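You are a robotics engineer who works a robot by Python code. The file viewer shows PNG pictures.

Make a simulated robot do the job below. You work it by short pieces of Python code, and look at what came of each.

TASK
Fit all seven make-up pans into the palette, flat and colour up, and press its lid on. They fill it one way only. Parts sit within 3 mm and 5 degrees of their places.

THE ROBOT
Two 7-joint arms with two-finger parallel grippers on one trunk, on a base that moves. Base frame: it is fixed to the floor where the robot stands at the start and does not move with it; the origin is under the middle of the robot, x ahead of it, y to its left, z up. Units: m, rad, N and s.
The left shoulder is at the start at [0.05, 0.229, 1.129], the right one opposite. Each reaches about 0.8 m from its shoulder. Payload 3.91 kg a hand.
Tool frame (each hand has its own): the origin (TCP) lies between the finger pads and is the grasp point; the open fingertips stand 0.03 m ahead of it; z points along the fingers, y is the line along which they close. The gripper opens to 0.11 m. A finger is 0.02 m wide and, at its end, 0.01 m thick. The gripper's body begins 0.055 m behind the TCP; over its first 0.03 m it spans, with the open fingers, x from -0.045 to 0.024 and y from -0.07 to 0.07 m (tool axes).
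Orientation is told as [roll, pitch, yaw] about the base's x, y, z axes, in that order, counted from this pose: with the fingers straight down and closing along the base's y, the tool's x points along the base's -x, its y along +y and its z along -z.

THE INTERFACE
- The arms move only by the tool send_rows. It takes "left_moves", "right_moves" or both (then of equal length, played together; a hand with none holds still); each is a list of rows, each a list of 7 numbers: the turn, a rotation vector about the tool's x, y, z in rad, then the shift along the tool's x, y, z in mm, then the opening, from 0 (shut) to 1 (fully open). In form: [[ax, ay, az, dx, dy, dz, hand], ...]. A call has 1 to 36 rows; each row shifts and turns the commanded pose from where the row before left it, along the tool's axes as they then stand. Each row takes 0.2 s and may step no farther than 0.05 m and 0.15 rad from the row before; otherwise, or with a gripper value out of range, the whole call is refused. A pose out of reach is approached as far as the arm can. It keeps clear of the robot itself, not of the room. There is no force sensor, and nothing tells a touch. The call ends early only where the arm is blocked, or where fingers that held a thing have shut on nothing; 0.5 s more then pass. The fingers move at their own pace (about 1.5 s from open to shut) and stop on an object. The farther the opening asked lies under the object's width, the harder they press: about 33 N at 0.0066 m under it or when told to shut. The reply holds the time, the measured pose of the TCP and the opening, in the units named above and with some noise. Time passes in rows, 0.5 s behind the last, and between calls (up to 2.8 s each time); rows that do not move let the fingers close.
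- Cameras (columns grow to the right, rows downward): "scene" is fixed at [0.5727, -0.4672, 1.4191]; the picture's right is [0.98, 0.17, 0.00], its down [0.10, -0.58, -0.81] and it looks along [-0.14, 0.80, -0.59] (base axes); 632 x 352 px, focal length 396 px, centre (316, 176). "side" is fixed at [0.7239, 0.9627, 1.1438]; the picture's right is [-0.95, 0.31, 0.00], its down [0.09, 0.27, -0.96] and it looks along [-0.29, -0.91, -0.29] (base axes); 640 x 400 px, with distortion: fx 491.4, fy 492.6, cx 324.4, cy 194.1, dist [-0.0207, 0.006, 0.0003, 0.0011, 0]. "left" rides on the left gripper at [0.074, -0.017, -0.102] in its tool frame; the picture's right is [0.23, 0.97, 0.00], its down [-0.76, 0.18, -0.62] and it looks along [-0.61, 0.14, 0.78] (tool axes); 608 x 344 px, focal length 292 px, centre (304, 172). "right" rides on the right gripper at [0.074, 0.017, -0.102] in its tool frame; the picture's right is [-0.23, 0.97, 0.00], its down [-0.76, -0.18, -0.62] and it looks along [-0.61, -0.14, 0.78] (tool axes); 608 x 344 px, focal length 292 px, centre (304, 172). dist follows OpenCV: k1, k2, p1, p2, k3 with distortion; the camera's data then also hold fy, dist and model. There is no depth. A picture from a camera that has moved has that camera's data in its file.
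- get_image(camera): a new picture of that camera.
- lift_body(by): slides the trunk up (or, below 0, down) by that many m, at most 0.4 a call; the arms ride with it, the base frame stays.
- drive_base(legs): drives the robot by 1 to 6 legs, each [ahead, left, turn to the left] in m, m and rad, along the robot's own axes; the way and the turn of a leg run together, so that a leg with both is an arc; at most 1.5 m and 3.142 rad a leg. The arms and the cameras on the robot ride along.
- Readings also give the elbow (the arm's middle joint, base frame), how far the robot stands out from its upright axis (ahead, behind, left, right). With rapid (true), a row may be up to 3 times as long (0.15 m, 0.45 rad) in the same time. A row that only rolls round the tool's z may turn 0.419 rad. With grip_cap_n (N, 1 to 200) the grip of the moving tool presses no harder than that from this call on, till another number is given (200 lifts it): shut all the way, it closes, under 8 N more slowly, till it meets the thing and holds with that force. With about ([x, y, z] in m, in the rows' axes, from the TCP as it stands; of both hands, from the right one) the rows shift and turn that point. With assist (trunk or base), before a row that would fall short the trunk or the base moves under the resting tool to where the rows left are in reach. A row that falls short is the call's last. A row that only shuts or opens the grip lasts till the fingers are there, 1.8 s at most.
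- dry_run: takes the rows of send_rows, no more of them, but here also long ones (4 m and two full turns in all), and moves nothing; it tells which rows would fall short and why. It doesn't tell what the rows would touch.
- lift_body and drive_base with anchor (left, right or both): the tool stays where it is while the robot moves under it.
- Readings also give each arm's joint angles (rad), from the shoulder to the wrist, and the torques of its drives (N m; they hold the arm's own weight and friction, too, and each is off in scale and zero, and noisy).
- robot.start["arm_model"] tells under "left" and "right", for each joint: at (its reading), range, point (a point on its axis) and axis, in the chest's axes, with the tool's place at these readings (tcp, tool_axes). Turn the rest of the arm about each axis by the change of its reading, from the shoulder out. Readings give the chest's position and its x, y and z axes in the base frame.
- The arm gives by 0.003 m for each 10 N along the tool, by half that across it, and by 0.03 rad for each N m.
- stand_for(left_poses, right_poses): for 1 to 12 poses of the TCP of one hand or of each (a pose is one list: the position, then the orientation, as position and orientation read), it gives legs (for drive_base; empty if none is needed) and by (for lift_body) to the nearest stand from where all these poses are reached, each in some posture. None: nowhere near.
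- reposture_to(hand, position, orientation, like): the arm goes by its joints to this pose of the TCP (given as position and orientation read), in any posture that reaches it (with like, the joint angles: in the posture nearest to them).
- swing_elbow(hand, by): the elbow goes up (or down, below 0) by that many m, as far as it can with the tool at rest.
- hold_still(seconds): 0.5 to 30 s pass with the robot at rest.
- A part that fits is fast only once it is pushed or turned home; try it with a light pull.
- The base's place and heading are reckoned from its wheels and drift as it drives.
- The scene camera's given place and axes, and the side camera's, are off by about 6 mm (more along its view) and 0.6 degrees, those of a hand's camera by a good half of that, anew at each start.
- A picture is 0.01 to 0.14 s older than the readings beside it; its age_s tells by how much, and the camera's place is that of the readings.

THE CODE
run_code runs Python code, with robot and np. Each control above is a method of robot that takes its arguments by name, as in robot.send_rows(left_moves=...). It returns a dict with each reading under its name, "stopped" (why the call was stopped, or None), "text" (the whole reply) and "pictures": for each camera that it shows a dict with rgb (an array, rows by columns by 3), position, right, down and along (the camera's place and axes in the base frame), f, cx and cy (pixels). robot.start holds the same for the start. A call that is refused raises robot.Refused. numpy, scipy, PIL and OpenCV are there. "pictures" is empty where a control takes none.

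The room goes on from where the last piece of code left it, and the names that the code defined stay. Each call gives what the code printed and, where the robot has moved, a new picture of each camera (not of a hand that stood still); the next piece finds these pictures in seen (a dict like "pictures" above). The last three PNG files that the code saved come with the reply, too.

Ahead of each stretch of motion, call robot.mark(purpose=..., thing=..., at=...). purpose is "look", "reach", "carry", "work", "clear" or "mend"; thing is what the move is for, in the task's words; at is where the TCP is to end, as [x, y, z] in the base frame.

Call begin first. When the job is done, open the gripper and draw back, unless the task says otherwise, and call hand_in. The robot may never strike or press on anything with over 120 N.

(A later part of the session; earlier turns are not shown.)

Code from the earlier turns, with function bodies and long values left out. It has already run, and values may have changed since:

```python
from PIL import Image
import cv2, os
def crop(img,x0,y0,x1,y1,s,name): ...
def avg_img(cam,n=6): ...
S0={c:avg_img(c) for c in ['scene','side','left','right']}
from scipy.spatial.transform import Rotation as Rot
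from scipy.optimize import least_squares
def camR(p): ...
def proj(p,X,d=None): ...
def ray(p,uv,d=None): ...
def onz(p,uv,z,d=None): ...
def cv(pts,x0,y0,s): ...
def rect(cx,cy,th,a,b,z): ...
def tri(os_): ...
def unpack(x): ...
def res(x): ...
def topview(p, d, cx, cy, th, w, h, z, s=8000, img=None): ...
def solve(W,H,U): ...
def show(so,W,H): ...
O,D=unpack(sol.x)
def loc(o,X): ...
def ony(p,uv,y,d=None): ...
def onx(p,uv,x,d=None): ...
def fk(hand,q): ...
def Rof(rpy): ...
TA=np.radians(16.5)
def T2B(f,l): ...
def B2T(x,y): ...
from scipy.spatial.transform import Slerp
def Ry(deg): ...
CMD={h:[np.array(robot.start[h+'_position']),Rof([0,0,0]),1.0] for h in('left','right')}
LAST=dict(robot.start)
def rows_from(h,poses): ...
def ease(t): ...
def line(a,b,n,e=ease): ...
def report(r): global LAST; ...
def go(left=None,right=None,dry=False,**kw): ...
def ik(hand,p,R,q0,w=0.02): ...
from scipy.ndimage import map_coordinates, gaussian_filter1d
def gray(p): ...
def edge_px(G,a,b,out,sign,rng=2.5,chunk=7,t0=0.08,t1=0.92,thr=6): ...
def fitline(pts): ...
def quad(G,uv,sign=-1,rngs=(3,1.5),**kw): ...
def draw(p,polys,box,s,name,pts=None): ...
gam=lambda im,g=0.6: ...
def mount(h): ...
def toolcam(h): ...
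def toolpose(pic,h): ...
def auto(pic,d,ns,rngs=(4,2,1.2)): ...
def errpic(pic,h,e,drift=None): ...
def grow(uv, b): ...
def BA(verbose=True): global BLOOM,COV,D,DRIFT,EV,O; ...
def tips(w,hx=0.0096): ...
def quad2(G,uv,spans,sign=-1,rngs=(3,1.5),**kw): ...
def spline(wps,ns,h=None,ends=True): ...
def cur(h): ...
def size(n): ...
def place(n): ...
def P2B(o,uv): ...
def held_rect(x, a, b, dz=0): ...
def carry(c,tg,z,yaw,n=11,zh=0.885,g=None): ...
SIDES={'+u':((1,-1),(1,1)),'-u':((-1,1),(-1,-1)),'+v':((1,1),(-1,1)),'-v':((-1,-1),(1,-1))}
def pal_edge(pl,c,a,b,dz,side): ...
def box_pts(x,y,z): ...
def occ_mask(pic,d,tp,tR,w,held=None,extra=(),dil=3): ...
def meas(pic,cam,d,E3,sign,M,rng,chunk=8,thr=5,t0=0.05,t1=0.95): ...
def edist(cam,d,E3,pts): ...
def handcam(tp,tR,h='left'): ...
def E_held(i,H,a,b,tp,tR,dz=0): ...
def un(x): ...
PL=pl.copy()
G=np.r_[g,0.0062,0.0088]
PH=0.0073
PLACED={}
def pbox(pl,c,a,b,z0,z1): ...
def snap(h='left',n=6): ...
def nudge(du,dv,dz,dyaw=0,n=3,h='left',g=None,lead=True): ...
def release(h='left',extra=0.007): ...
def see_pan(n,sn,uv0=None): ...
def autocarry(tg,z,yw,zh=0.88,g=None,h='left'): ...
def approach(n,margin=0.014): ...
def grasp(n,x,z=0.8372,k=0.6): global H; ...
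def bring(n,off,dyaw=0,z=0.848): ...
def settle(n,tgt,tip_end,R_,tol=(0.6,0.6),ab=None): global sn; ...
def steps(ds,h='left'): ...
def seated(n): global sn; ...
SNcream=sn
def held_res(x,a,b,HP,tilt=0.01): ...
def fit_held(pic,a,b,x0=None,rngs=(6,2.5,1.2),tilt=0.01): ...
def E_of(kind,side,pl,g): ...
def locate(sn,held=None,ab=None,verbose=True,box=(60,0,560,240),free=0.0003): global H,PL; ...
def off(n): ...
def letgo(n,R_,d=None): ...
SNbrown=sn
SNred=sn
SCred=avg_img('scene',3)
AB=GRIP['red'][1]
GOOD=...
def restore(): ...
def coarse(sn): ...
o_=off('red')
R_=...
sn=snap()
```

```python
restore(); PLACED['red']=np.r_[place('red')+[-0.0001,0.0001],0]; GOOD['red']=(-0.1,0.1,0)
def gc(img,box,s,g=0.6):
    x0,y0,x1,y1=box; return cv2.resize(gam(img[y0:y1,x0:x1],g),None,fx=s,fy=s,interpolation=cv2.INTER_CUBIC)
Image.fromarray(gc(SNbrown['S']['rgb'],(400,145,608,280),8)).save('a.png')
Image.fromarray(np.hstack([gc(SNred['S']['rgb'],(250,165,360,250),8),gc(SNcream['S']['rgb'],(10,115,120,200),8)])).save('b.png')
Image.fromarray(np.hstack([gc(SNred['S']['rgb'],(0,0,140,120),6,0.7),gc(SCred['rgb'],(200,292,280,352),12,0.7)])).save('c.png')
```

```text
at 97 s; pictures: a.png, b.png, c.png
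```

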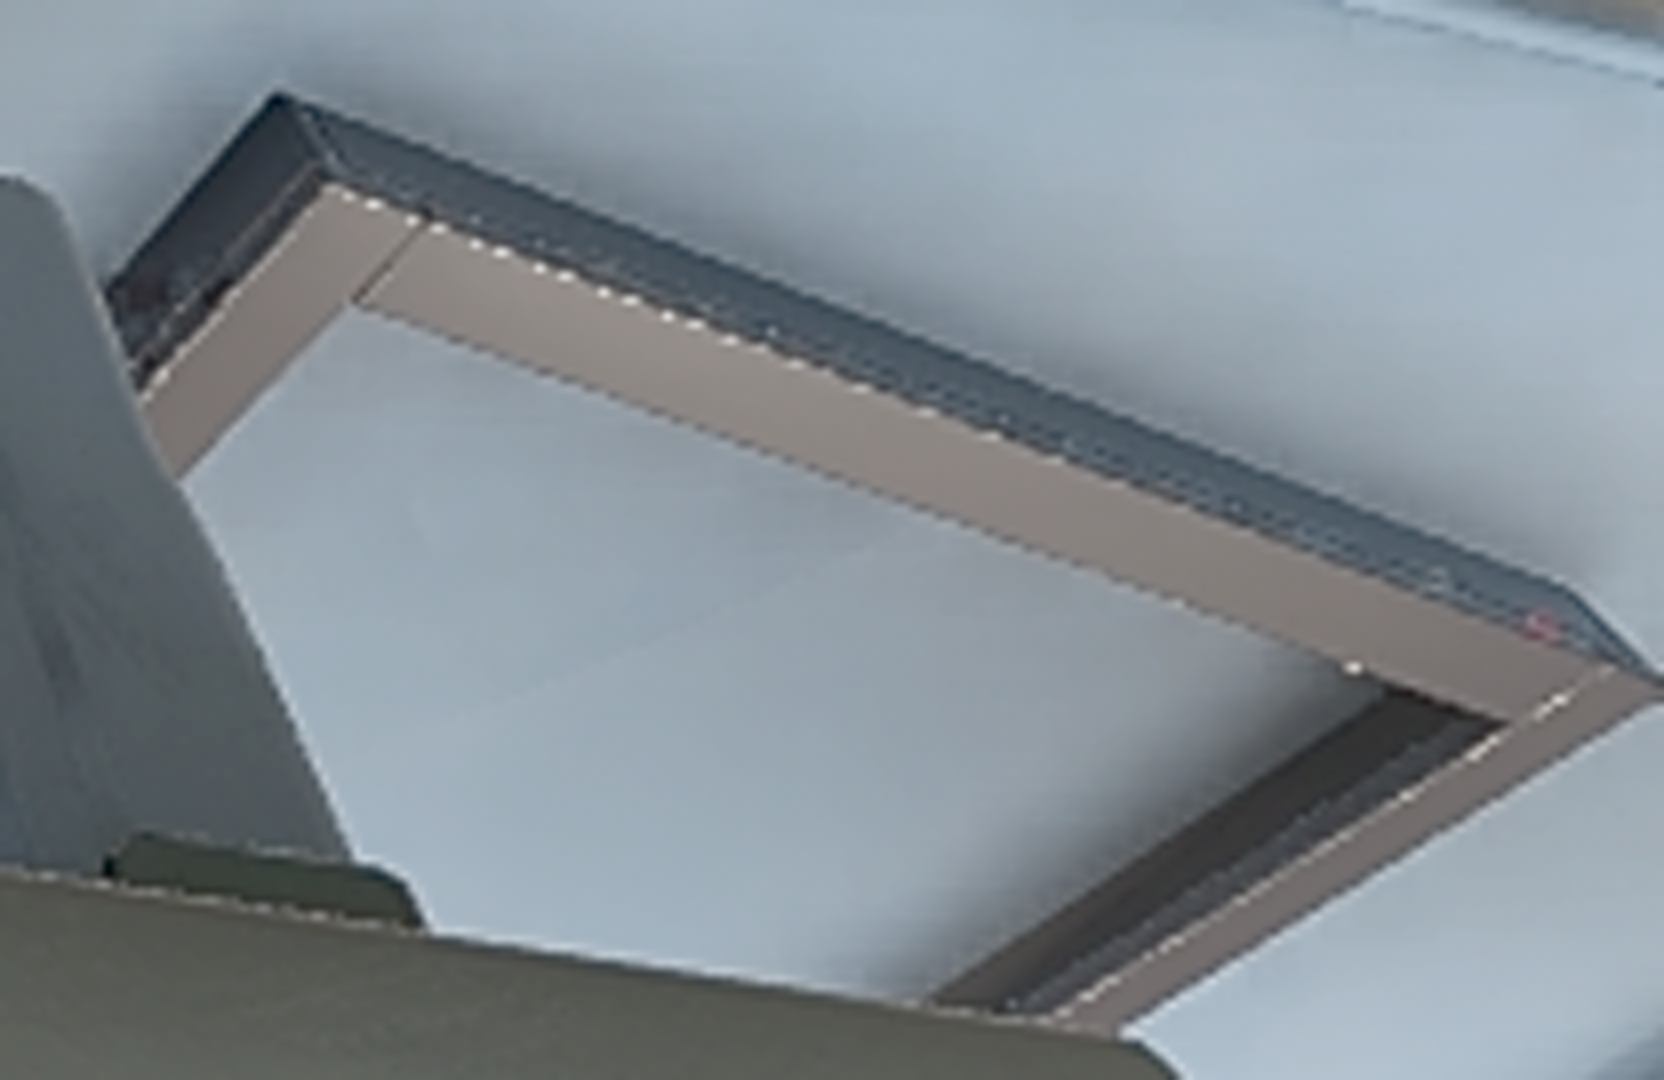

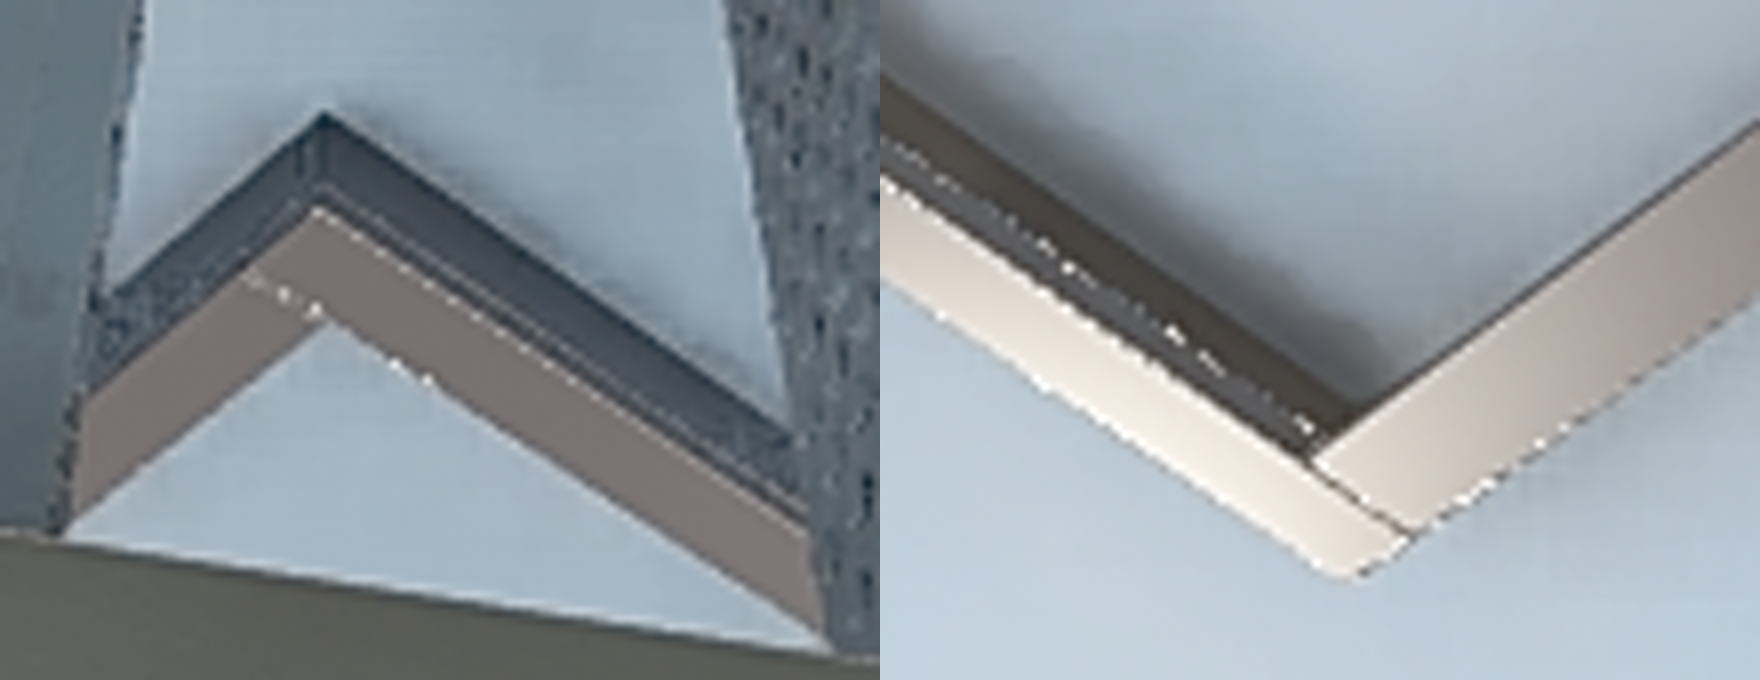

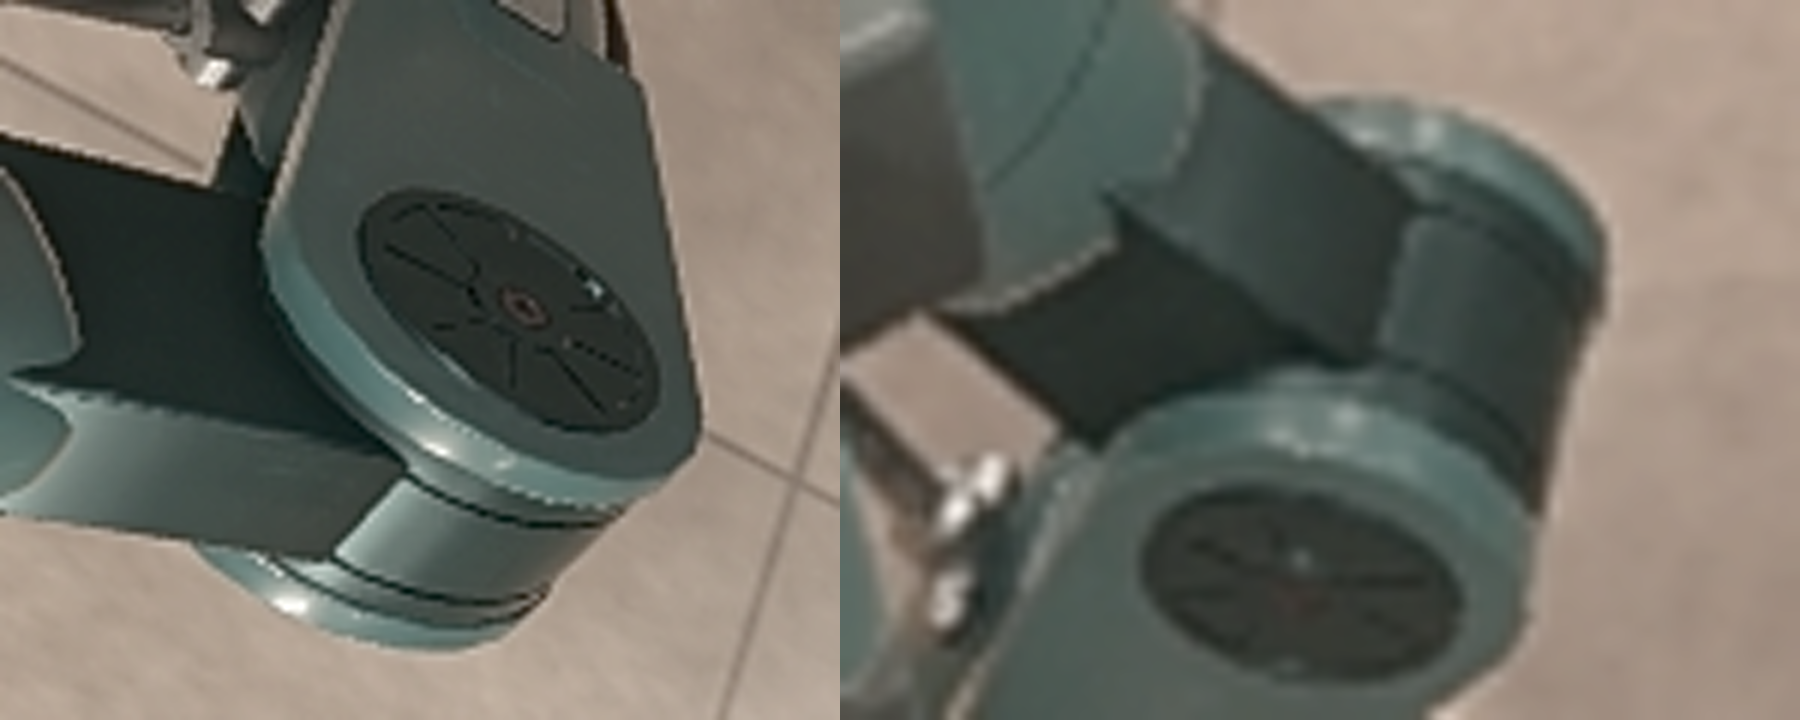

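```python
C1,d1=ray(S0['scene'],(203,333.75),D['scene']); C2,d2=ray(S0['scene'],(238.5,341.6),D['scene'])
print('inner cap',tri([(C1+[0.1,0,0],d1),(C2,d2)]))
hc=handcam(SNred['tp'],SNred['tR'])
def f(x): return np.r_[(proj(S0['scene'],[x[0],x[2],x[1]],D['scene'])-(238.5,341.6)).ravel(),(proj(hc,[x[0],x[3],x[1]],D['left'])-(87,51.3)).ravel(),(proj(S0['scene'],[x[0]-0.1,x[2],x[1]],D['scene'])-(203,333.75)).ravel()]
s=least_squares(f,[0.28,0.48,0.07,0.16]); print(s.x,s.fun)
print('front',ony(hc,[(703/6,420/6),(600/6,480/6),(400/6,390/6)],s.x[3],D['left'])-[s.x[0],0,s.x[1]])
print('table edge',[B2T(*q[:2]) for q in onz(hc,[(213,0),(128,203)],0.7995,D['left'])])
LID=O['pout'].copy()
def hands(c,yaw,gap=0.082): 
    v=np.array([-np.sin(yaw),np.cos(yaw)]); return np.array(c[:2])+gap*v,np.array(c[:2])-gap*v
kx=s.x[0]-0.1+0.05; ky=s.x[3]
res_=[]
for marg in (0.04,0.05,0.06):
    best=None
    for dl in np.arange(-10,31,2):
        d=np.radians(dl); fpos=0.417-marg-(kx*np.cos(d)+ky*abs(np.sin(d)))
        for l in np.arange(0.05,0.3,0.01):
            b=T2B(fpos,l); hd=TA+d; Rr=np.array([[np.cos(hd),-np.sin(hd)],[np.sin(hd),np.cos(hd)]])
            sl,sr=b+Rr@[0.05,0.229],b+Rr@[0.05,-0.229]; ds=[]
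            for c,yw in((LID,LID[2]),(PL,PL[2])):
                L_,Rg=hands(c,yw); ds+=[np.hypot(np.linalg.norm(L_-sl),0.105),np.hypot(np.linalg.norm(Rg-sr),0.105)]
            if best is None or max(ds)<best[0]: best=(max(ds),dl,fpos,l,b,np.array(ds))
    print(marg,best)
```

```text
inner cap [0.2657 0.0775 0.4681]
[ 0.2574  0.4461  0.0901 -0.089 ] [-0.3072 -0.8808  0.0948  0.0684  0.0697  0.8196]
front [[ 0.0457 -0.089  -0.0129]
 [ 0.0434 -0.089   0.0379]
 [ 0.0035 -0.089   0.0583]]
table edge [array([0.4164, 0.124 ]), array([ 0.4164, -0.0249])]
0.04 (np.float64(0.5118164789730897), np.int64(12), np.float64(0.19267572437994512), np.float64(0.17000000000000004), array([0.1365, 0.2177]), array([0.5108, 0.271 , 0.5118, 0.5096]))
0.05 (np.float64(0.5215576332419255), np.int64(12), np.float64(0.18267572437994511), np.float64(0.17000000000000004), array([0.1269, 0.2149]), array([0.518 , 0.28  , 0.5216, 0.5182]))
0.06 (np.float64(0.531308405201185), np.int64(12), np.float64(0.1726757243799451), np.float64(0.17000000000000004), array([0.1173, 0.212 ]), array([0.5252, 0.2891, 0.5313, 0.5269]))
at 97 s; pictures: none, as the robot has not moved
```

```python
for z in (0,0.1): print(z,onz(hc,[(0,95),(0,150),(0,220),(50,112),(120,80),(110,0),(150,0)],z,D['left'])[:,:2].ravel())
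SR=avg_img('right',3)
for z in (0,0.1): print(z,onz(SR,[(200,0),(300,0),(350,0),(420,0),(450,0),(530,0)],z,D['right'])[:,:2].ravel())
crop(SR['rgb'],250,0,608,140,5,'a.png')
kx,ky=0.215,0.185
for marg in (0.035,0.045,0.06):
    best=None
    for dl in np.arange(-10,31,2):
        d=np.radians(dl); fpos=0.4164-marg-(kx*np.cos(d)+ky*abs(np.sin(d)))
        for l in np.arange(0.05,0.3,0.01):
            b=T2B(fpos,l); hd=TA+d; Rr=np.array([[np.cos(hd),-np.sin(hd)],[np.sin(hd),np.cos(hd)]])
            sl,sr=b+Rr@[0.05,0.229],b+Rr@[0.05,-0.229]; ds=[]
            for c,yw in((LID,LID[2]),(PL,PL[2])):
                L_,Rg=hands(c,yw); ds+=[np.hypot(np.linalg.norm(L_-sl),0.105),np.hypot(np.linalg.norm(Rg-sr),0.105)]
            if best is None or max(ds)<best[0]: best=(max(ds),dl,fpos,l,b,np.array(ds))
    print(marg,best)
for b,hd in ((T2B(0.15,0.21),TA),(T2B(0.135,0.19),TA+np.radians(6))):
    Rb=Rot.from_rotvec([0,0,hd]).as_matrix(); ch=np.array([*b,1.128])
    for c,yw in((LID,LID[2]),(PL,PL[2])):
        L_,Rg=hands(c,yw)
        print('L',*ik('left',Rb.T@(np.array([*L_,0.838])-ch),Rb.T@Ry(np.degrees(yw)-90),np.array([1.25,0.4,-1.3,1.1,1.3,-1.5,-0.5])))
        print('R',*ik('right',Rb.T@(np.array([*Rg,0.838])-ch),Rb.T@Ry(np.degrees(yw)+90),np.array([1.25,0.4,-1.3,1.1,1.85,-1.5,0.5])))
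        print('R2',*ik('right',Rb.T@(np.array([*Rg,0.838])-ch),Rb.T@Ry(np.degrees(yw)+90),np.array([1.25,0.4,-1.3,1.1,-1.3,1.5,2.5])))
```

```text
0 [ 0.0319 -0.7962  0.1137 -1.057   0.2592 -1.5208  0.1687 -0.7307  0.2666 -0.4268  0.1281 -0.2314  0.2    -0.144 ]
0.1 [ 0.0681 -0.6822  0.1412 -0.9153  0.2713 -1.33    0.1904 -0.6236  0.2779 -0.3518  0.1541 -0.1771  0.2183 -0.0989]
0 [ 0.6278 -0.5138  0.4522 -0.2303  0.3643 -0.0883  0.2409  0.1109  0.1879  0.1964  0.0465  0.4248]
0.1 [ 0.5998 -0.4953  0.4399 -0.2372  0.3598 -0.1078  0.2474  0.0736  0.1992  0.1515  0.0704  0.3595]
0.035 (np.float64(0.5499647000988062), np.int64(0), np.float64(0.16639999999999996), np.float64(0.25000000000000006), array([0.0885, 0.287 ]), array([0.5496, 0.3547, 0.5033, 0.55  ]))
0.045 (np.float64(0.5592800218584982), np.int64(0), np.float64(0.1564), np.float64(0.25000000000000006), array([0.079 , 0.2841]), array([0.5558, 0.3637, 0.5128, 0.5593]))
0.06 (np.float64(0.5728619922426811), np.int64(0), np.float64(0.1414), np.float64(0.26000000000000006), array([0.0617, 0.2895]), array([0.5729, 0.3805, 0.5295, 0.5704]))
L [ 1.2311 -0.2214 -1.4856  1.1763  1.2037 -1.5872 -0.3402] 0.0001210449277822627 [ 0.3316  0.1415 -0.0977]
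R [ 1.1856  1.2222 -1.4632  2.0273  1.3394 -1.4009 -0.6033] 0.00041713001935353455 [ 0.1663 -0.5136 -0.0447]
R2 [ 1.1427  1.2201 -1.4127  2.0269 -1.8104  1.4161  2.5344] 0.00039827873661674623 [ 0.1651 -0.5133 -0.049 ]
L [ 1.241   0.4571 -1.3556  1.3012  1.2696 -1.5536 -0.5361] 6.795870393476886e-05 [ 0.3226  0.3483 -0.0888]
R [ 1.4017  0.0156 -1.6154  0.7979  1.4816 -1.4192 -0.9978] 0.0007266690978104398 [ 0.3557 -0.2139 -0.053 ]
R2 [ 1.3937  0.0153 -1.5954  0.7966 -1.6793  1.4278  2.1421] 0.00034288991628159934 [ 0.3553 -0.2138 -0.0551]
L [ 1.2401 -0.3071 -1.4936  1.0634  1.2096 -1.5696 -0.467 ] 0.00017185114761154106 [ 0.3243  0.1164 -0.0925]
R [ 1.1551  1.3106 -1.4495  2.0713  1.3406 -1.3768 -0.5396] 0.0004361832723381974 [ 0.1415 -0.5235 -0.0377]
R2 [ 1.1211  1.3092 -1.4107  2.0709 -1.8054  1.386   2.5995] 0.0004302666135989443 [ 0.1408 -0.5233 -0.0402]
L [ 1.2783  0.2841 -1.3698  1.069   1.2696 -1.5359 -0.6937] 8.4033702823885e-05 [ 0.3413  0.2971 -0.0835]
R [ 1.4014  0.1045 -1.6044  0.8247  1.4807 -1.419  -0.9561] 0.0006578393390457598 [ 0.3558 -0.2415 -0.0529]
R2 [ 1.3928  0.1042 -1.5833  0.8234 -1.6804  1.428   2.1838] 0.0002814771789092795 [ 0.3555 -0.2414 -0.0551]
at 97 s; pictures: a.png
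```

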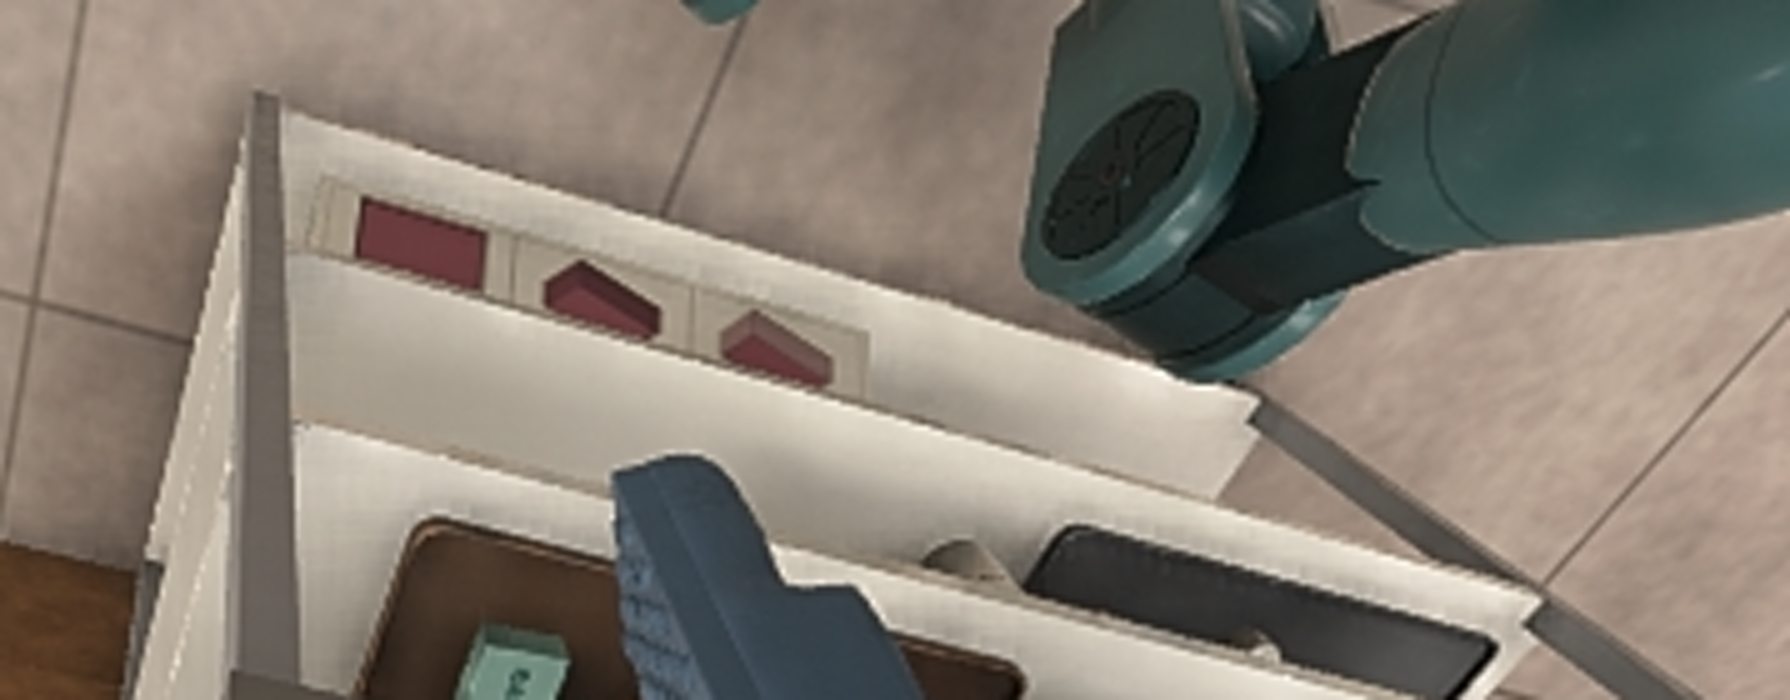

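```python
def lidposes(c,yaw,z,gap,g=0.7,lean=0):
    """both hands round a lid centred at c; gap: fingertip centre from the lid's centre"""
    out={}
    v=np.array([-np.sin(yaw),np.cos(yaw),0]); u=np.array([np.cos(yaw),np.sin(yaw),0])
    for h,s in(('left',1),('right',-1)):
        R=Rot.from_rotvec(-s*u*np.radians(lean)).as_matrix()@Ry(np.degrees(yaw)-90)
        tip=np.array([c[0],c[1],z-0.03])+s*gap*v
        out[h]=[tip-R[:,2]*0.03,R,g]
    return out
def emu(pose,b,hd):
    Rb=Rot.from_rotvec([0,0,hd]).as_matrix(); return [Rb.T@(pose[0]-[b[0],b[1],0])+[0.1,0,0],Rb.T@pose[1],pose[2]]
for (f_,l_),lean in (((0.15,0.21),0),((0.15,0.19),0),((0.15,0.24),0),((0.14,0.18),0)):
    b=T2B(f_,l_); seq=[lidposes(LID,LID[2],0.88,0.092,lean=lean),lidposes(LID,LID[2],0.8385,0.079,lean=lean),lidposes(LID,LID[2],0.87,0.079,lean=lean)]
    for s_ in (0.33,0.66,1): seq.append(lidposes(LID[:2]+(PL[:2]-LID[:2])*s_,LID[2]+(PL[2]-LID[2])*s_,0.87,0.079,lean=lean))
    seq+=[lidposes(PL,PL[2],0.838,0.079,lean=lean),lidposes(PL,PL[2],0.855,0.088,lean=lean),lidposes(PL,PL[2],0.84,0.064,lean=0)]
    print(f_,l_,lean,end=': '); go(left=[emu(q['left'],b,TA) for q in seq],right=[emu(q['right'],b,TA) for q in seq],dry=True)
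```

```text
0.15 0.21 0: every row is in reach
0.15 0.19 0: every row is in reach
0.15 0.24 0: every row is in reach
0.14 0.18 0: every row is in reach
at 97 s; pictures: scene, side
```

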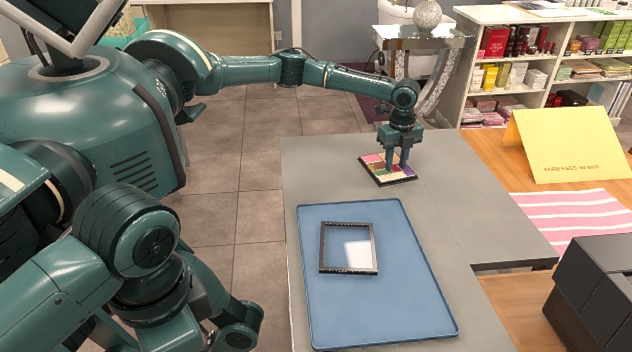

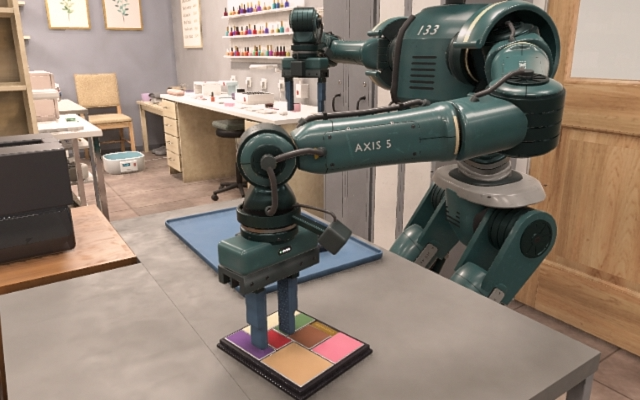

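```python
LEAN=8
B2=T2B(0.145,0.21); pre=lidposes(LID,LID[2],0.872,0.092,lean=LEAN)
def trap(t,a=0.15):
    v=1/(1-a)
    return v*t*t/(2*a) if t<a else (1-v*(1-t)**2/(2*a) if t>1-a else v*(t-a/2))
N=21
PR=line(CMD['right'],emu(pre['right'],B2,TA),N,e=trap)
PLf=[]; a=CMD['left']; sl=Slerp([0,1],Rot.from_matrix([a[1],pre['left'][1]]))
for i in range(1,N+1):
    s=float(ease(np.clip((i-1.5)/(N-3),0,1))); up=ease(min(1,i/5))
    p=a[0]+(pre['left'][0]-a[0])*s; p[2]=a[0][2]+(pre['left'][0][2]-a[0][2])*up
    PLf.append([p,sl(s).as_matrix(),a[2]+(0.7-a[2])*ease(np.clip((i-2)/6,0,1))])
print(np.linalg.norm(np.array(rows_from('right',PR))[:,:3],axis=1).max())
r=go(left=PLf,right=PR,dry=True)
th=TA; Mx=np.array([[np.sin(th),-(1-np.cos(th))],[1-np.cos(th),np.sin(th)]])/th
leg=np.linalg.solve(Mx,B2-[0.1,0]); print(leg,B2)
if 'every row' in r['text']:
    robot.mark(purpose="reach",thing="lid",at=lidposes(LID,LID[2],0.8385,0.082,lean=LEAN)['left'][0].tolist())
    r=go(left=PLf,right=PR)
    if r['stopped'] is None:
        SL_a=snap('left')
        r=robot.drive_base(legs=[[float(leg[0]),float(leg[1]),float(th)]],anchor='left')
        CMD['right']=list(pre['right']); report(r); print(r['chest axes'],r['stands out'])
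```

```text
0.14048528186654
every row is in reach
[0.0145 0.2438] [0.0794 0.2425]
t 101.5 stopped None chest [0.1008, 0.0007, 1.1295] base [0.1009, -0.0021, 0.002]
  left [0.5155, 0.2299, 0.8713] [0.004, -0.141, -1.428] w 0.0767 err mm [ 0.8 -0.1 -0.4] mrad [-1. -4.  5.] 
    q [1.168, 1.025, -1.307, 1.976, 1.415, -1.449, -0.508] tq [15.34, 1.61, 5.22, 0.91, 0.2, 0.11, -0.12] elbow [0.3169, 0.4849, 1.0641]
  right [0.484, -0.3255, 0.8709] [0.004, 0.142, -1.726] w 0.0782 err mm [-1.1  0.3 -0.8] mrad [ 2. -4. -6.] 
    q [1.286, 1.335, -1.484, 2.018, -1.618, 1.319, -0.744] tq [8.74, 2.0, 5.77, 0.93, 0.12, -0.23, 0.05] elbow [0.2393, -0.5259, 1.1039]
t 106.3 stopped stopped in leg 1: the robot was blocked (the scanner: something stands in the base's way); the commanded pose is now the measured one chest [0.0993, 0.0905, 1.1278] base [0.0998, 0.093, 0.107]
  left [0.5154, 0.2296, 0.8711] [-0.001, -0.139, -1.432] w 0.0767 err mm [ 0.7 -0.4 -0.6] mrad [0. 1. 1.] 
    q [1.225, 0.614, -1.367, 1.852, 1.347, -1.517, -0.34] tq [18.63, -0.33, 5.75, 1.13, 0.19, 0.14, -0.11] elbow [0.3578, 0.5131, 1.0421]
  right [0.5168, -0.1919, 0.8706] [0.003, 0.141, -1.621] w 0.0782 err mm [ -24.3 -231.4   -1.1] mrad [   2.   -3. -189.] 
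    q [1.286, 1.335, -1.484, 2.019, -1.618, 1.321, -0.745] tq [8.98, 1.78, 6.14, 0.56, 0.2, -0.12, -0.02] elbow [0.2974, -0.4203, 1.1051]
[[0.9944, 0.1052, 0.0], [-0.1052, 0.9944, 0.0], [0.0, 0.0, 1.0]] [0.485, 0.295, 0.455, 0.589]
at 106 s; pictures: scene, right, left, side
```

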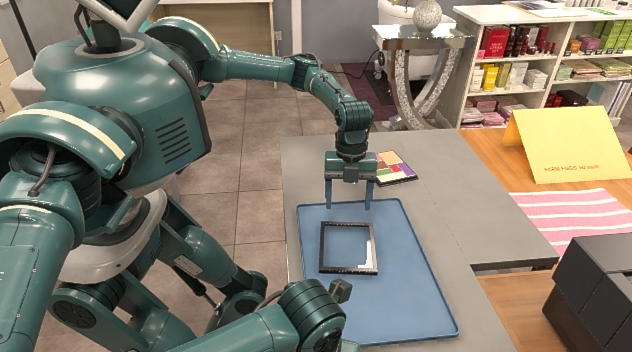

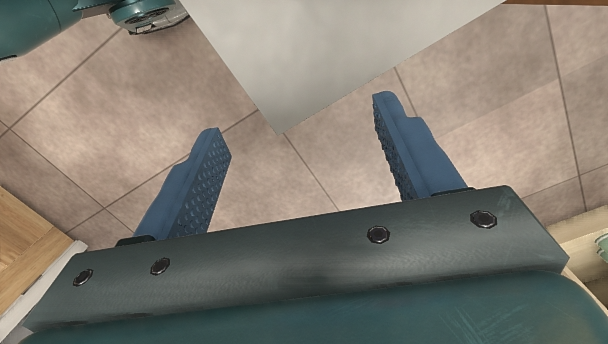

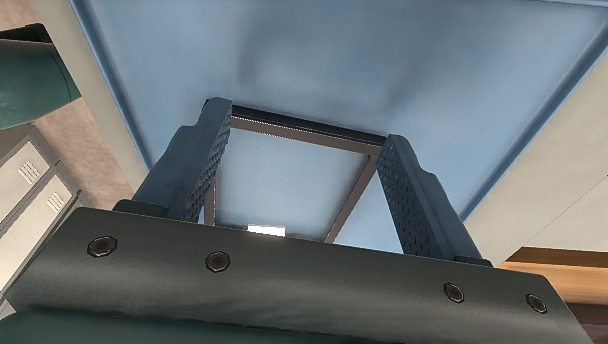

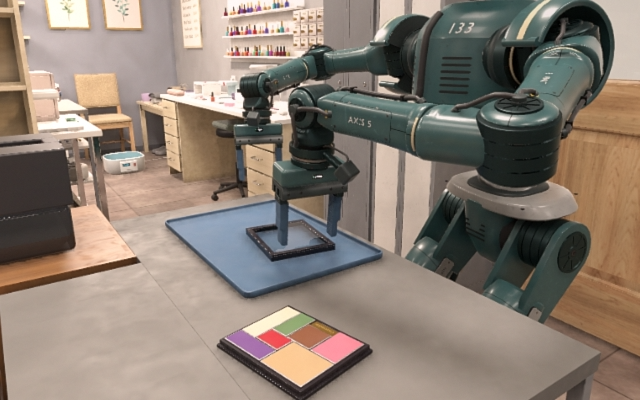

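```python
for h in CMD: CMD[h]=[np.array(LAST[h+'_position']),Rof(LAST[h+'_orientation']),0.7]
BP=np.array([0.0995,0.0915,0.1055])
def emu(pose,b,hd):
    Rb=Rot.from_rotvec([0,0,BP[2]-hd]).as_matrix(); return [Rb@(pose[0]-[b[0],b[1],0])+[BP[0],BP[1],0],Rb@pose[1],pose[2]]
print(B2T(*BP[:2]))
for f_,l_,dl in ((0.115,0.22,8),(0.115,0.24,8),(0.115,0.20,8),(0.115,0.24,4)):
    b=T2B(f_,l_); hd=TA+np.radians(dl); lean=LEAN
    seq=[lidposes(LID,LID[2],0.872,0.092,lean=lean),lidposes(LID,LID[2],0.8385,0.079,lean=lean),lidposes(LID,LID[2],0.87,0.079,lean=lean)]
    for s_ in (0.33,0.66,1): seq.append(lidposes(LID[:2]+(PL[:2]-LID[:2])*s_,LID[2]+(PL[2]-LID[2])*s_,0.87,0.079,lean=lean))
    seq+=[lidposes(PL,PL[2],0.838,0.079,lean=lean),lidposes(PL,PL[2],0.855,0.088,lean=lean)]
    print(f_,l_,dl,end=': '); go(left=[emu(q['left'],b,hd) for q in seq],right=[emu(q['right'],b,hd) for q in seq],dry=True)
    Rb=Rot.from_rotvec([0,0,hd]).as_matrix(); ch=np.array([*b,1.128])
    for h,q in(('left',seq[1]),('right',seq[-2])): print('  ',h,*ik(h,Rb.T@(q[h][0]-ch),Rb.T@q[h][1],np.array(LAST[h+'_joint angles'])))
```

```text
[0.1214 0.0595]
0.115 0.22 8: every row is in reach
   left [ 1.2982 -0.4014 -1.5608  0.8675  1.3813 -1.3763 -0.5928] 0.01647734231764998 [ 0.3173  0.0895 -0.0745]
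   right [ 1.361   0.2616 -1.5032  0.8542 -1.609   1.3797 -1.0747] 0.0009596324660106107 [ 0.3482 -0.2899 -0.062 ]
0.115 0.24 8: left hand would fall short: row 1, 2, 3 (row 1: joint 2 at its end (1 is at the shoulder); short by 0.004 m and 0.0 rad; another posture of the arm reaches the last pose; with assist the robot looks for a place from which the rows are in reach)
   left [ 1.2966 -0.4014 -1.5694  0.8965  1.3766 -1.331  -0.5619] 0.14603599202665624 [ 0.3172  0.0895 -0.0751]
   right [ 1.3582  0.3194 -1.5019  0.9033 -1.6066  1.3805 -1.0837] 0.0008689458977717362 [ 0.3441 -0.3074 -0.062 ]
0.115 0.2 8: every row is in reach
   left [ 1.2464 -0.3335 -1.4782  0.9583  1.2832 -1.4375 -0.5855] 0.0006502217011517183 [ 0.322   0.1088 -0.0895]
   right [ 1.3638  0.1997 -1.5037  0.7955 -1.6108  1.3788 -1.0714] 0.0010865936263773591 [ 0.3515 -0.271  -0.0619]
0.115 0.24 4: every row is in reach
   left [ 1.2535 -0.3889 -1.4702  0.8493  1.28   -1.4219 -0.5681] 0.0008066794220981872 [ 0.316   0.0931 -0.0852]
   right [ 1.3657  0.1736 -1.5015  0.7493 -1.6045  1.3886 -1.1617] 0.0012297270655511824 [ 0.3526 -0.2629 -0.0615]
at 106 s; pictures: scene, side
```

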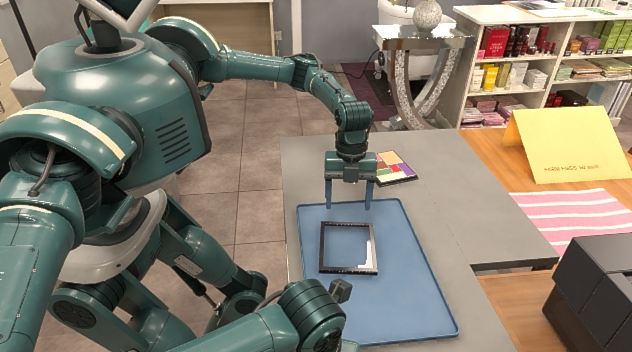

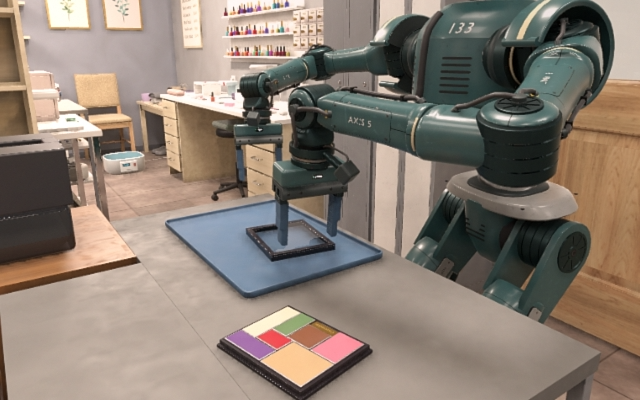

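```python
robot.mark(purpose="reach",thing="lid",at=lidposes(LID,LID[2],0.8385,0.082,lean=LEAN)['left'][0].tolist())
r=robot.drive_base(legs=[[0,0,float(TA+np.radians(8)-BP[2])],[0.0128,0.130,0]],anchor='both')
report(r); print(r['chest axes'],r['stands out'])
```

```text
t 112.5 stopped None chest [0.0579, 0.2132, 1.1266] base [0.0595, 0.2148, 0.429]
  left [0.5176, 0.2275, 0.8719] [0.003, -0.139, -1.434] w 0.0767 err mm [ 2.2 -2.1  0.8] mrad [ 1. -4. -1.] 
    q [1.304, -0.253, -1.438, 1.089, 1.318, -1.504, -0.55] tq [19.0, -2.6, 4.78, 1.63, 0.11, 0.2, -0.07] elbow [0.3064, 0.4745, 1.0533]
  right [0.5177, -0.193, 0.8701] [0.005, 0.141, -1.619] w 0.0782 err mm [ 0.9 -1.1 -0.5] mrad [-0. -2.  2.] 
    q [1.218, 1.96, -1.569, 1.819, -1.374, 1.176, -1.295] tq [1.56, 2.67, 5.71, -0.25, 0.1, -0.14, 0.02] elbow [0.2375, -0.2798, 1.1588]
[[0.9085, 0.4178, 0.0002], [-0.4178, 0.9085, 0.0005], [0.0, -0.0005, 1.0]] [0.487, 0.295, 0.295, 0.63]
at 112 s; pictures: scene, side
```

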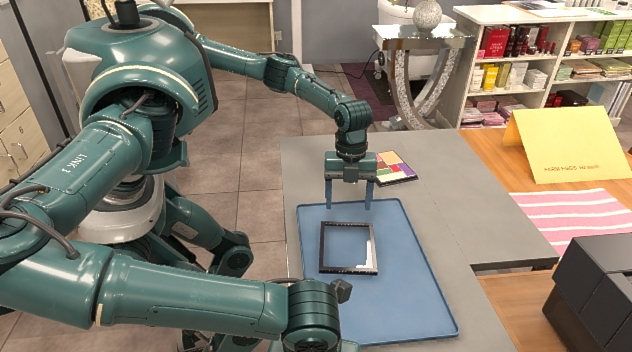

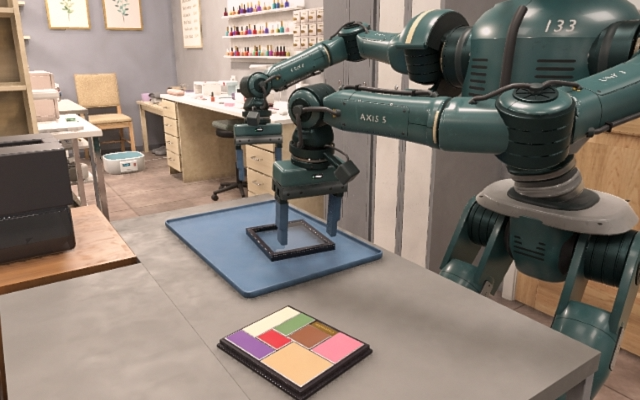

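```python
for h in CMD: CMD[h][0]=(CMD[h][0]+np.array(LAST[h+'_position']))/2
pre=lidposes(LID,LID[2],0.855,0.091,lean=LEAN)
PR=line(CMD['right'],pre['right'],9); PLf=line(CMD['left'],pre['left'],9)
r=go(left=PLf,right=PR,dry=True)
if 'every row' in r['text']:
    robot.mark(purpose="reach",thing="lid",at=lidposes(LID,LID[2],0.8385,0.082,lean=LEAN)['right'][0].tolist())
    go(left=PLf,right=PR)
def snap2():
    o={h:snap(h,5) for h in('left','right')}; o['side']=o['left']['F']; o['scene']=avg_img('scene',3); return o
s2=snap2()
ims=[draw(s2[h]['S'],[proj(handcam(s2[h]['tp'],s2[h]['tR'],h),rect(*O[n]),D[h]) for n in('pout','pin')] if h=='left' else [],(60,0,560,260),3,None) for h in('left','right')]
Image.fromarray(np.vstack(ims)).save('a.png')
crop(s2['side']['rgb'],200,100,400,290,6,'b.png')
```

```text
every row is in reach
t 114.7 stopped None chest [0.0578, 0.2137, 1.1266] base [0.0595, 0.2149, 0.429]
  left [0.5157, 0.2296, 0.8552] [0.003, -0.139, -1.434] w 0.0767 err mm [0.9 0.5 0.5] mrad [ 1. -3. -1.] 
    q [1.274, -0.25, -1.456, 1.082, 1.299, -1.478, -0.557] tq [19.44, -2.61, 5.12, 1.39, 0.19, 0.08, -0.11] elbow [0.3041, 0.4755, 1.0428]
  right [0.5404, 0.0423, 0.8571] [0.002, 0.143, -1.431] w 0.0782 err mm [-0.6  1.8  2.4] mrad [ 4. -1.  1.] 
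    q [1.162, 1.449, -1.412, 2.04, -1.635, 1.264, -0.698] tq [7.42, 2.65, 6.06, 0.78, 0.17, -0.2, -0.02] elbow [0.3776, -0.2291, 1.1062]
at 115 s; pictures: scene, right, left, side, a.png, b.png
```

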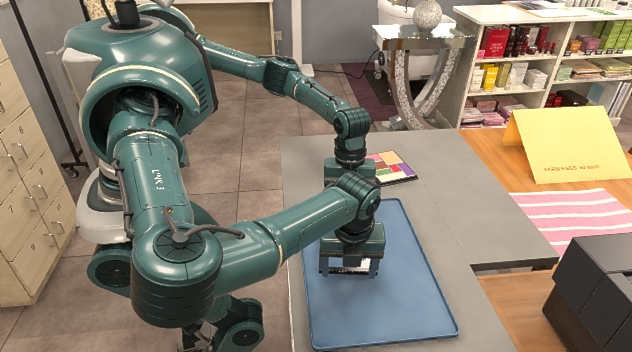

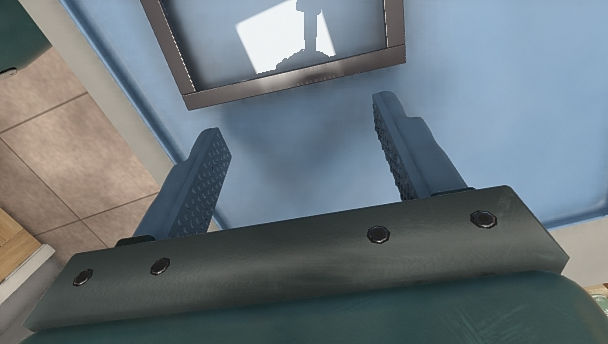

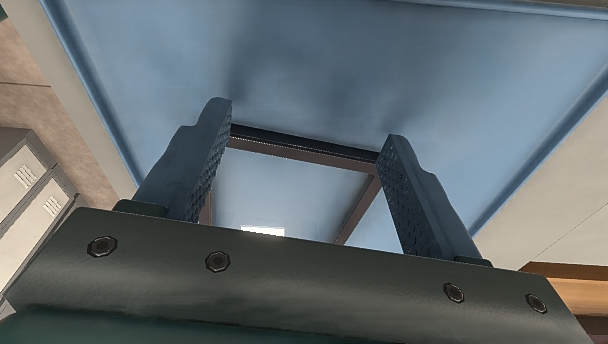

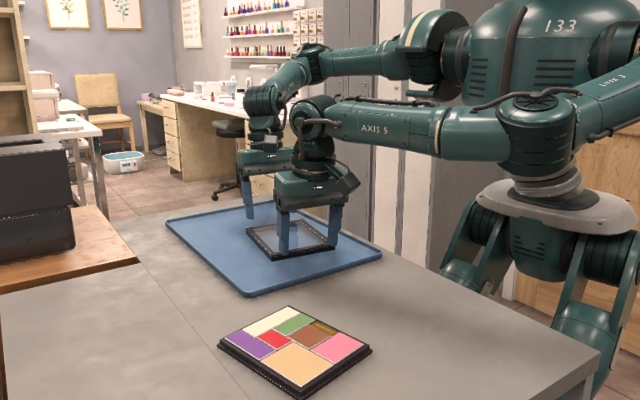

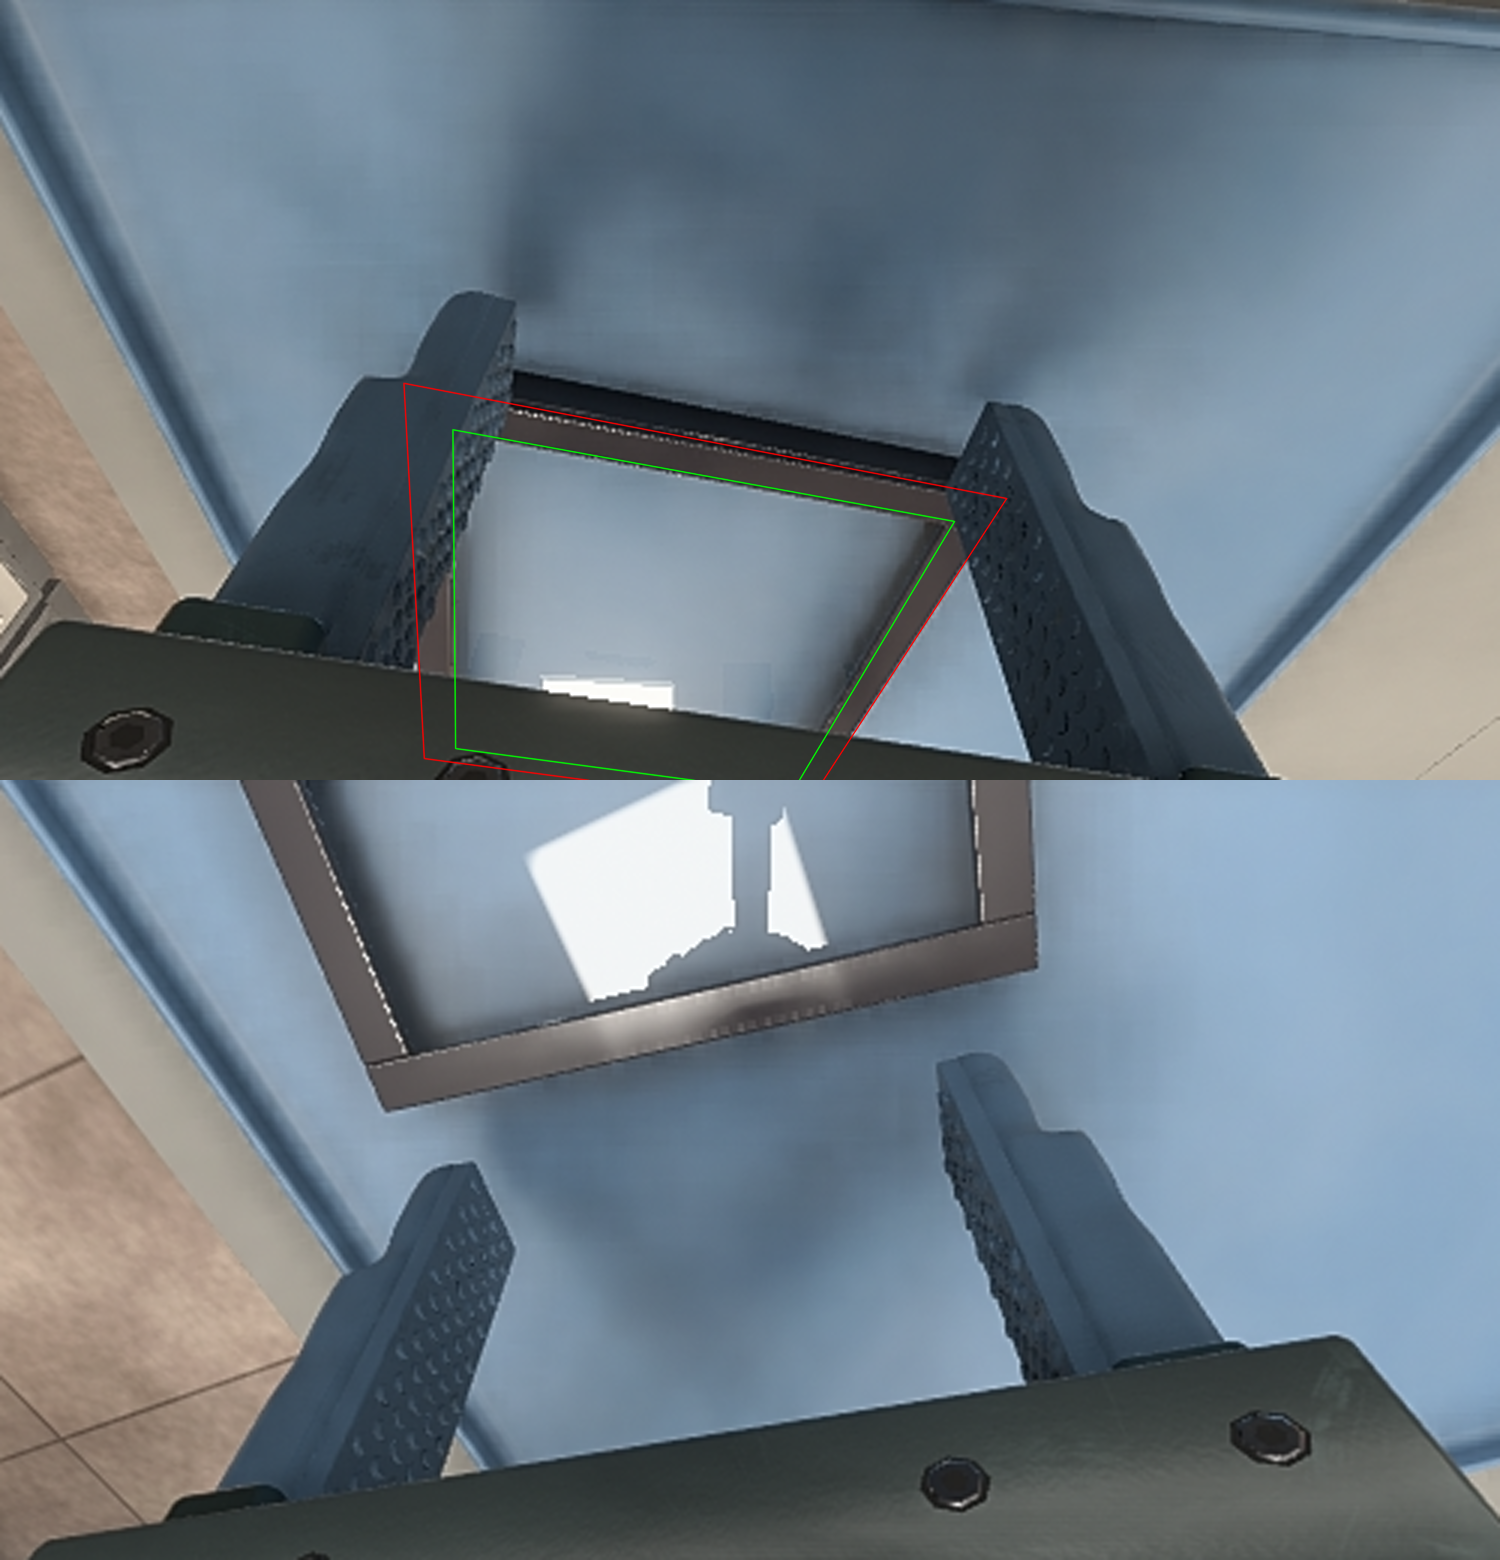

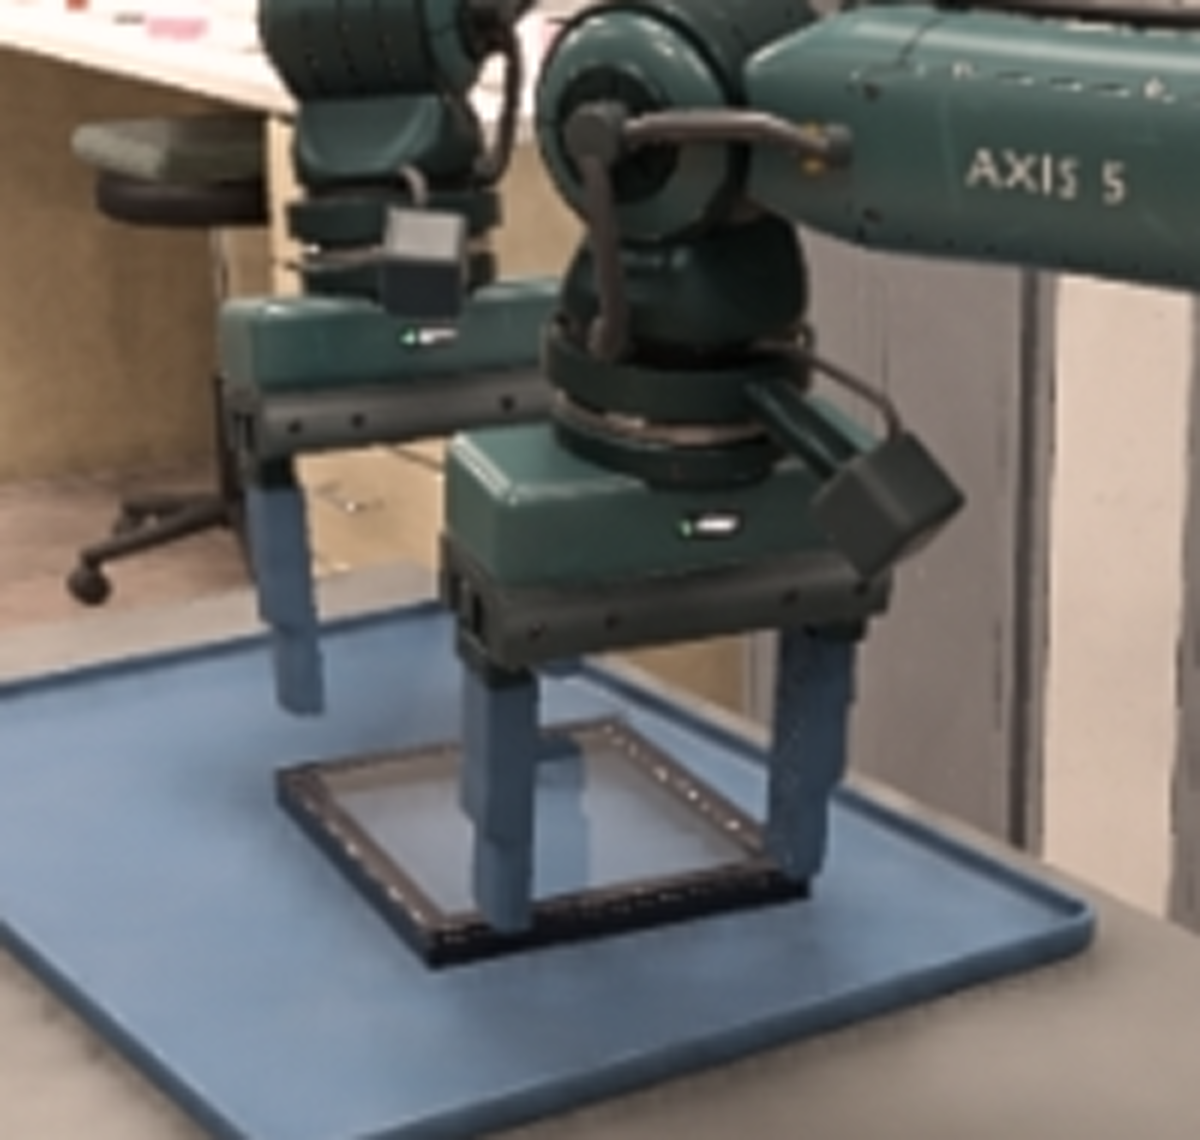

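```python
def lidpolys(cam,d,L=LID):
    return [proj(cam,rect(*L),d),proj(cam,rect(L[0],L[1],L[2],0.1012,0.1272,L[5]),d),proj(cam,rect(L[0],L[1],L[2],L[3],L[4],L[5]-0.012),d)]
for h in('left','right'):
    sn=s2[h]; cam=handcam(sn['tp'],sn['tR'],h)
    draw(sn['S'],lidpolys(cam,D[h]),(0,0,608,344),2,h+'.png')
draw(s2['scene'],lidpolys(s2['scene'],D['scene']),(0,0,632,352),2,'sc.png')
```

```text
at 115 s; pictures: left.png, right.png, sc.png
```

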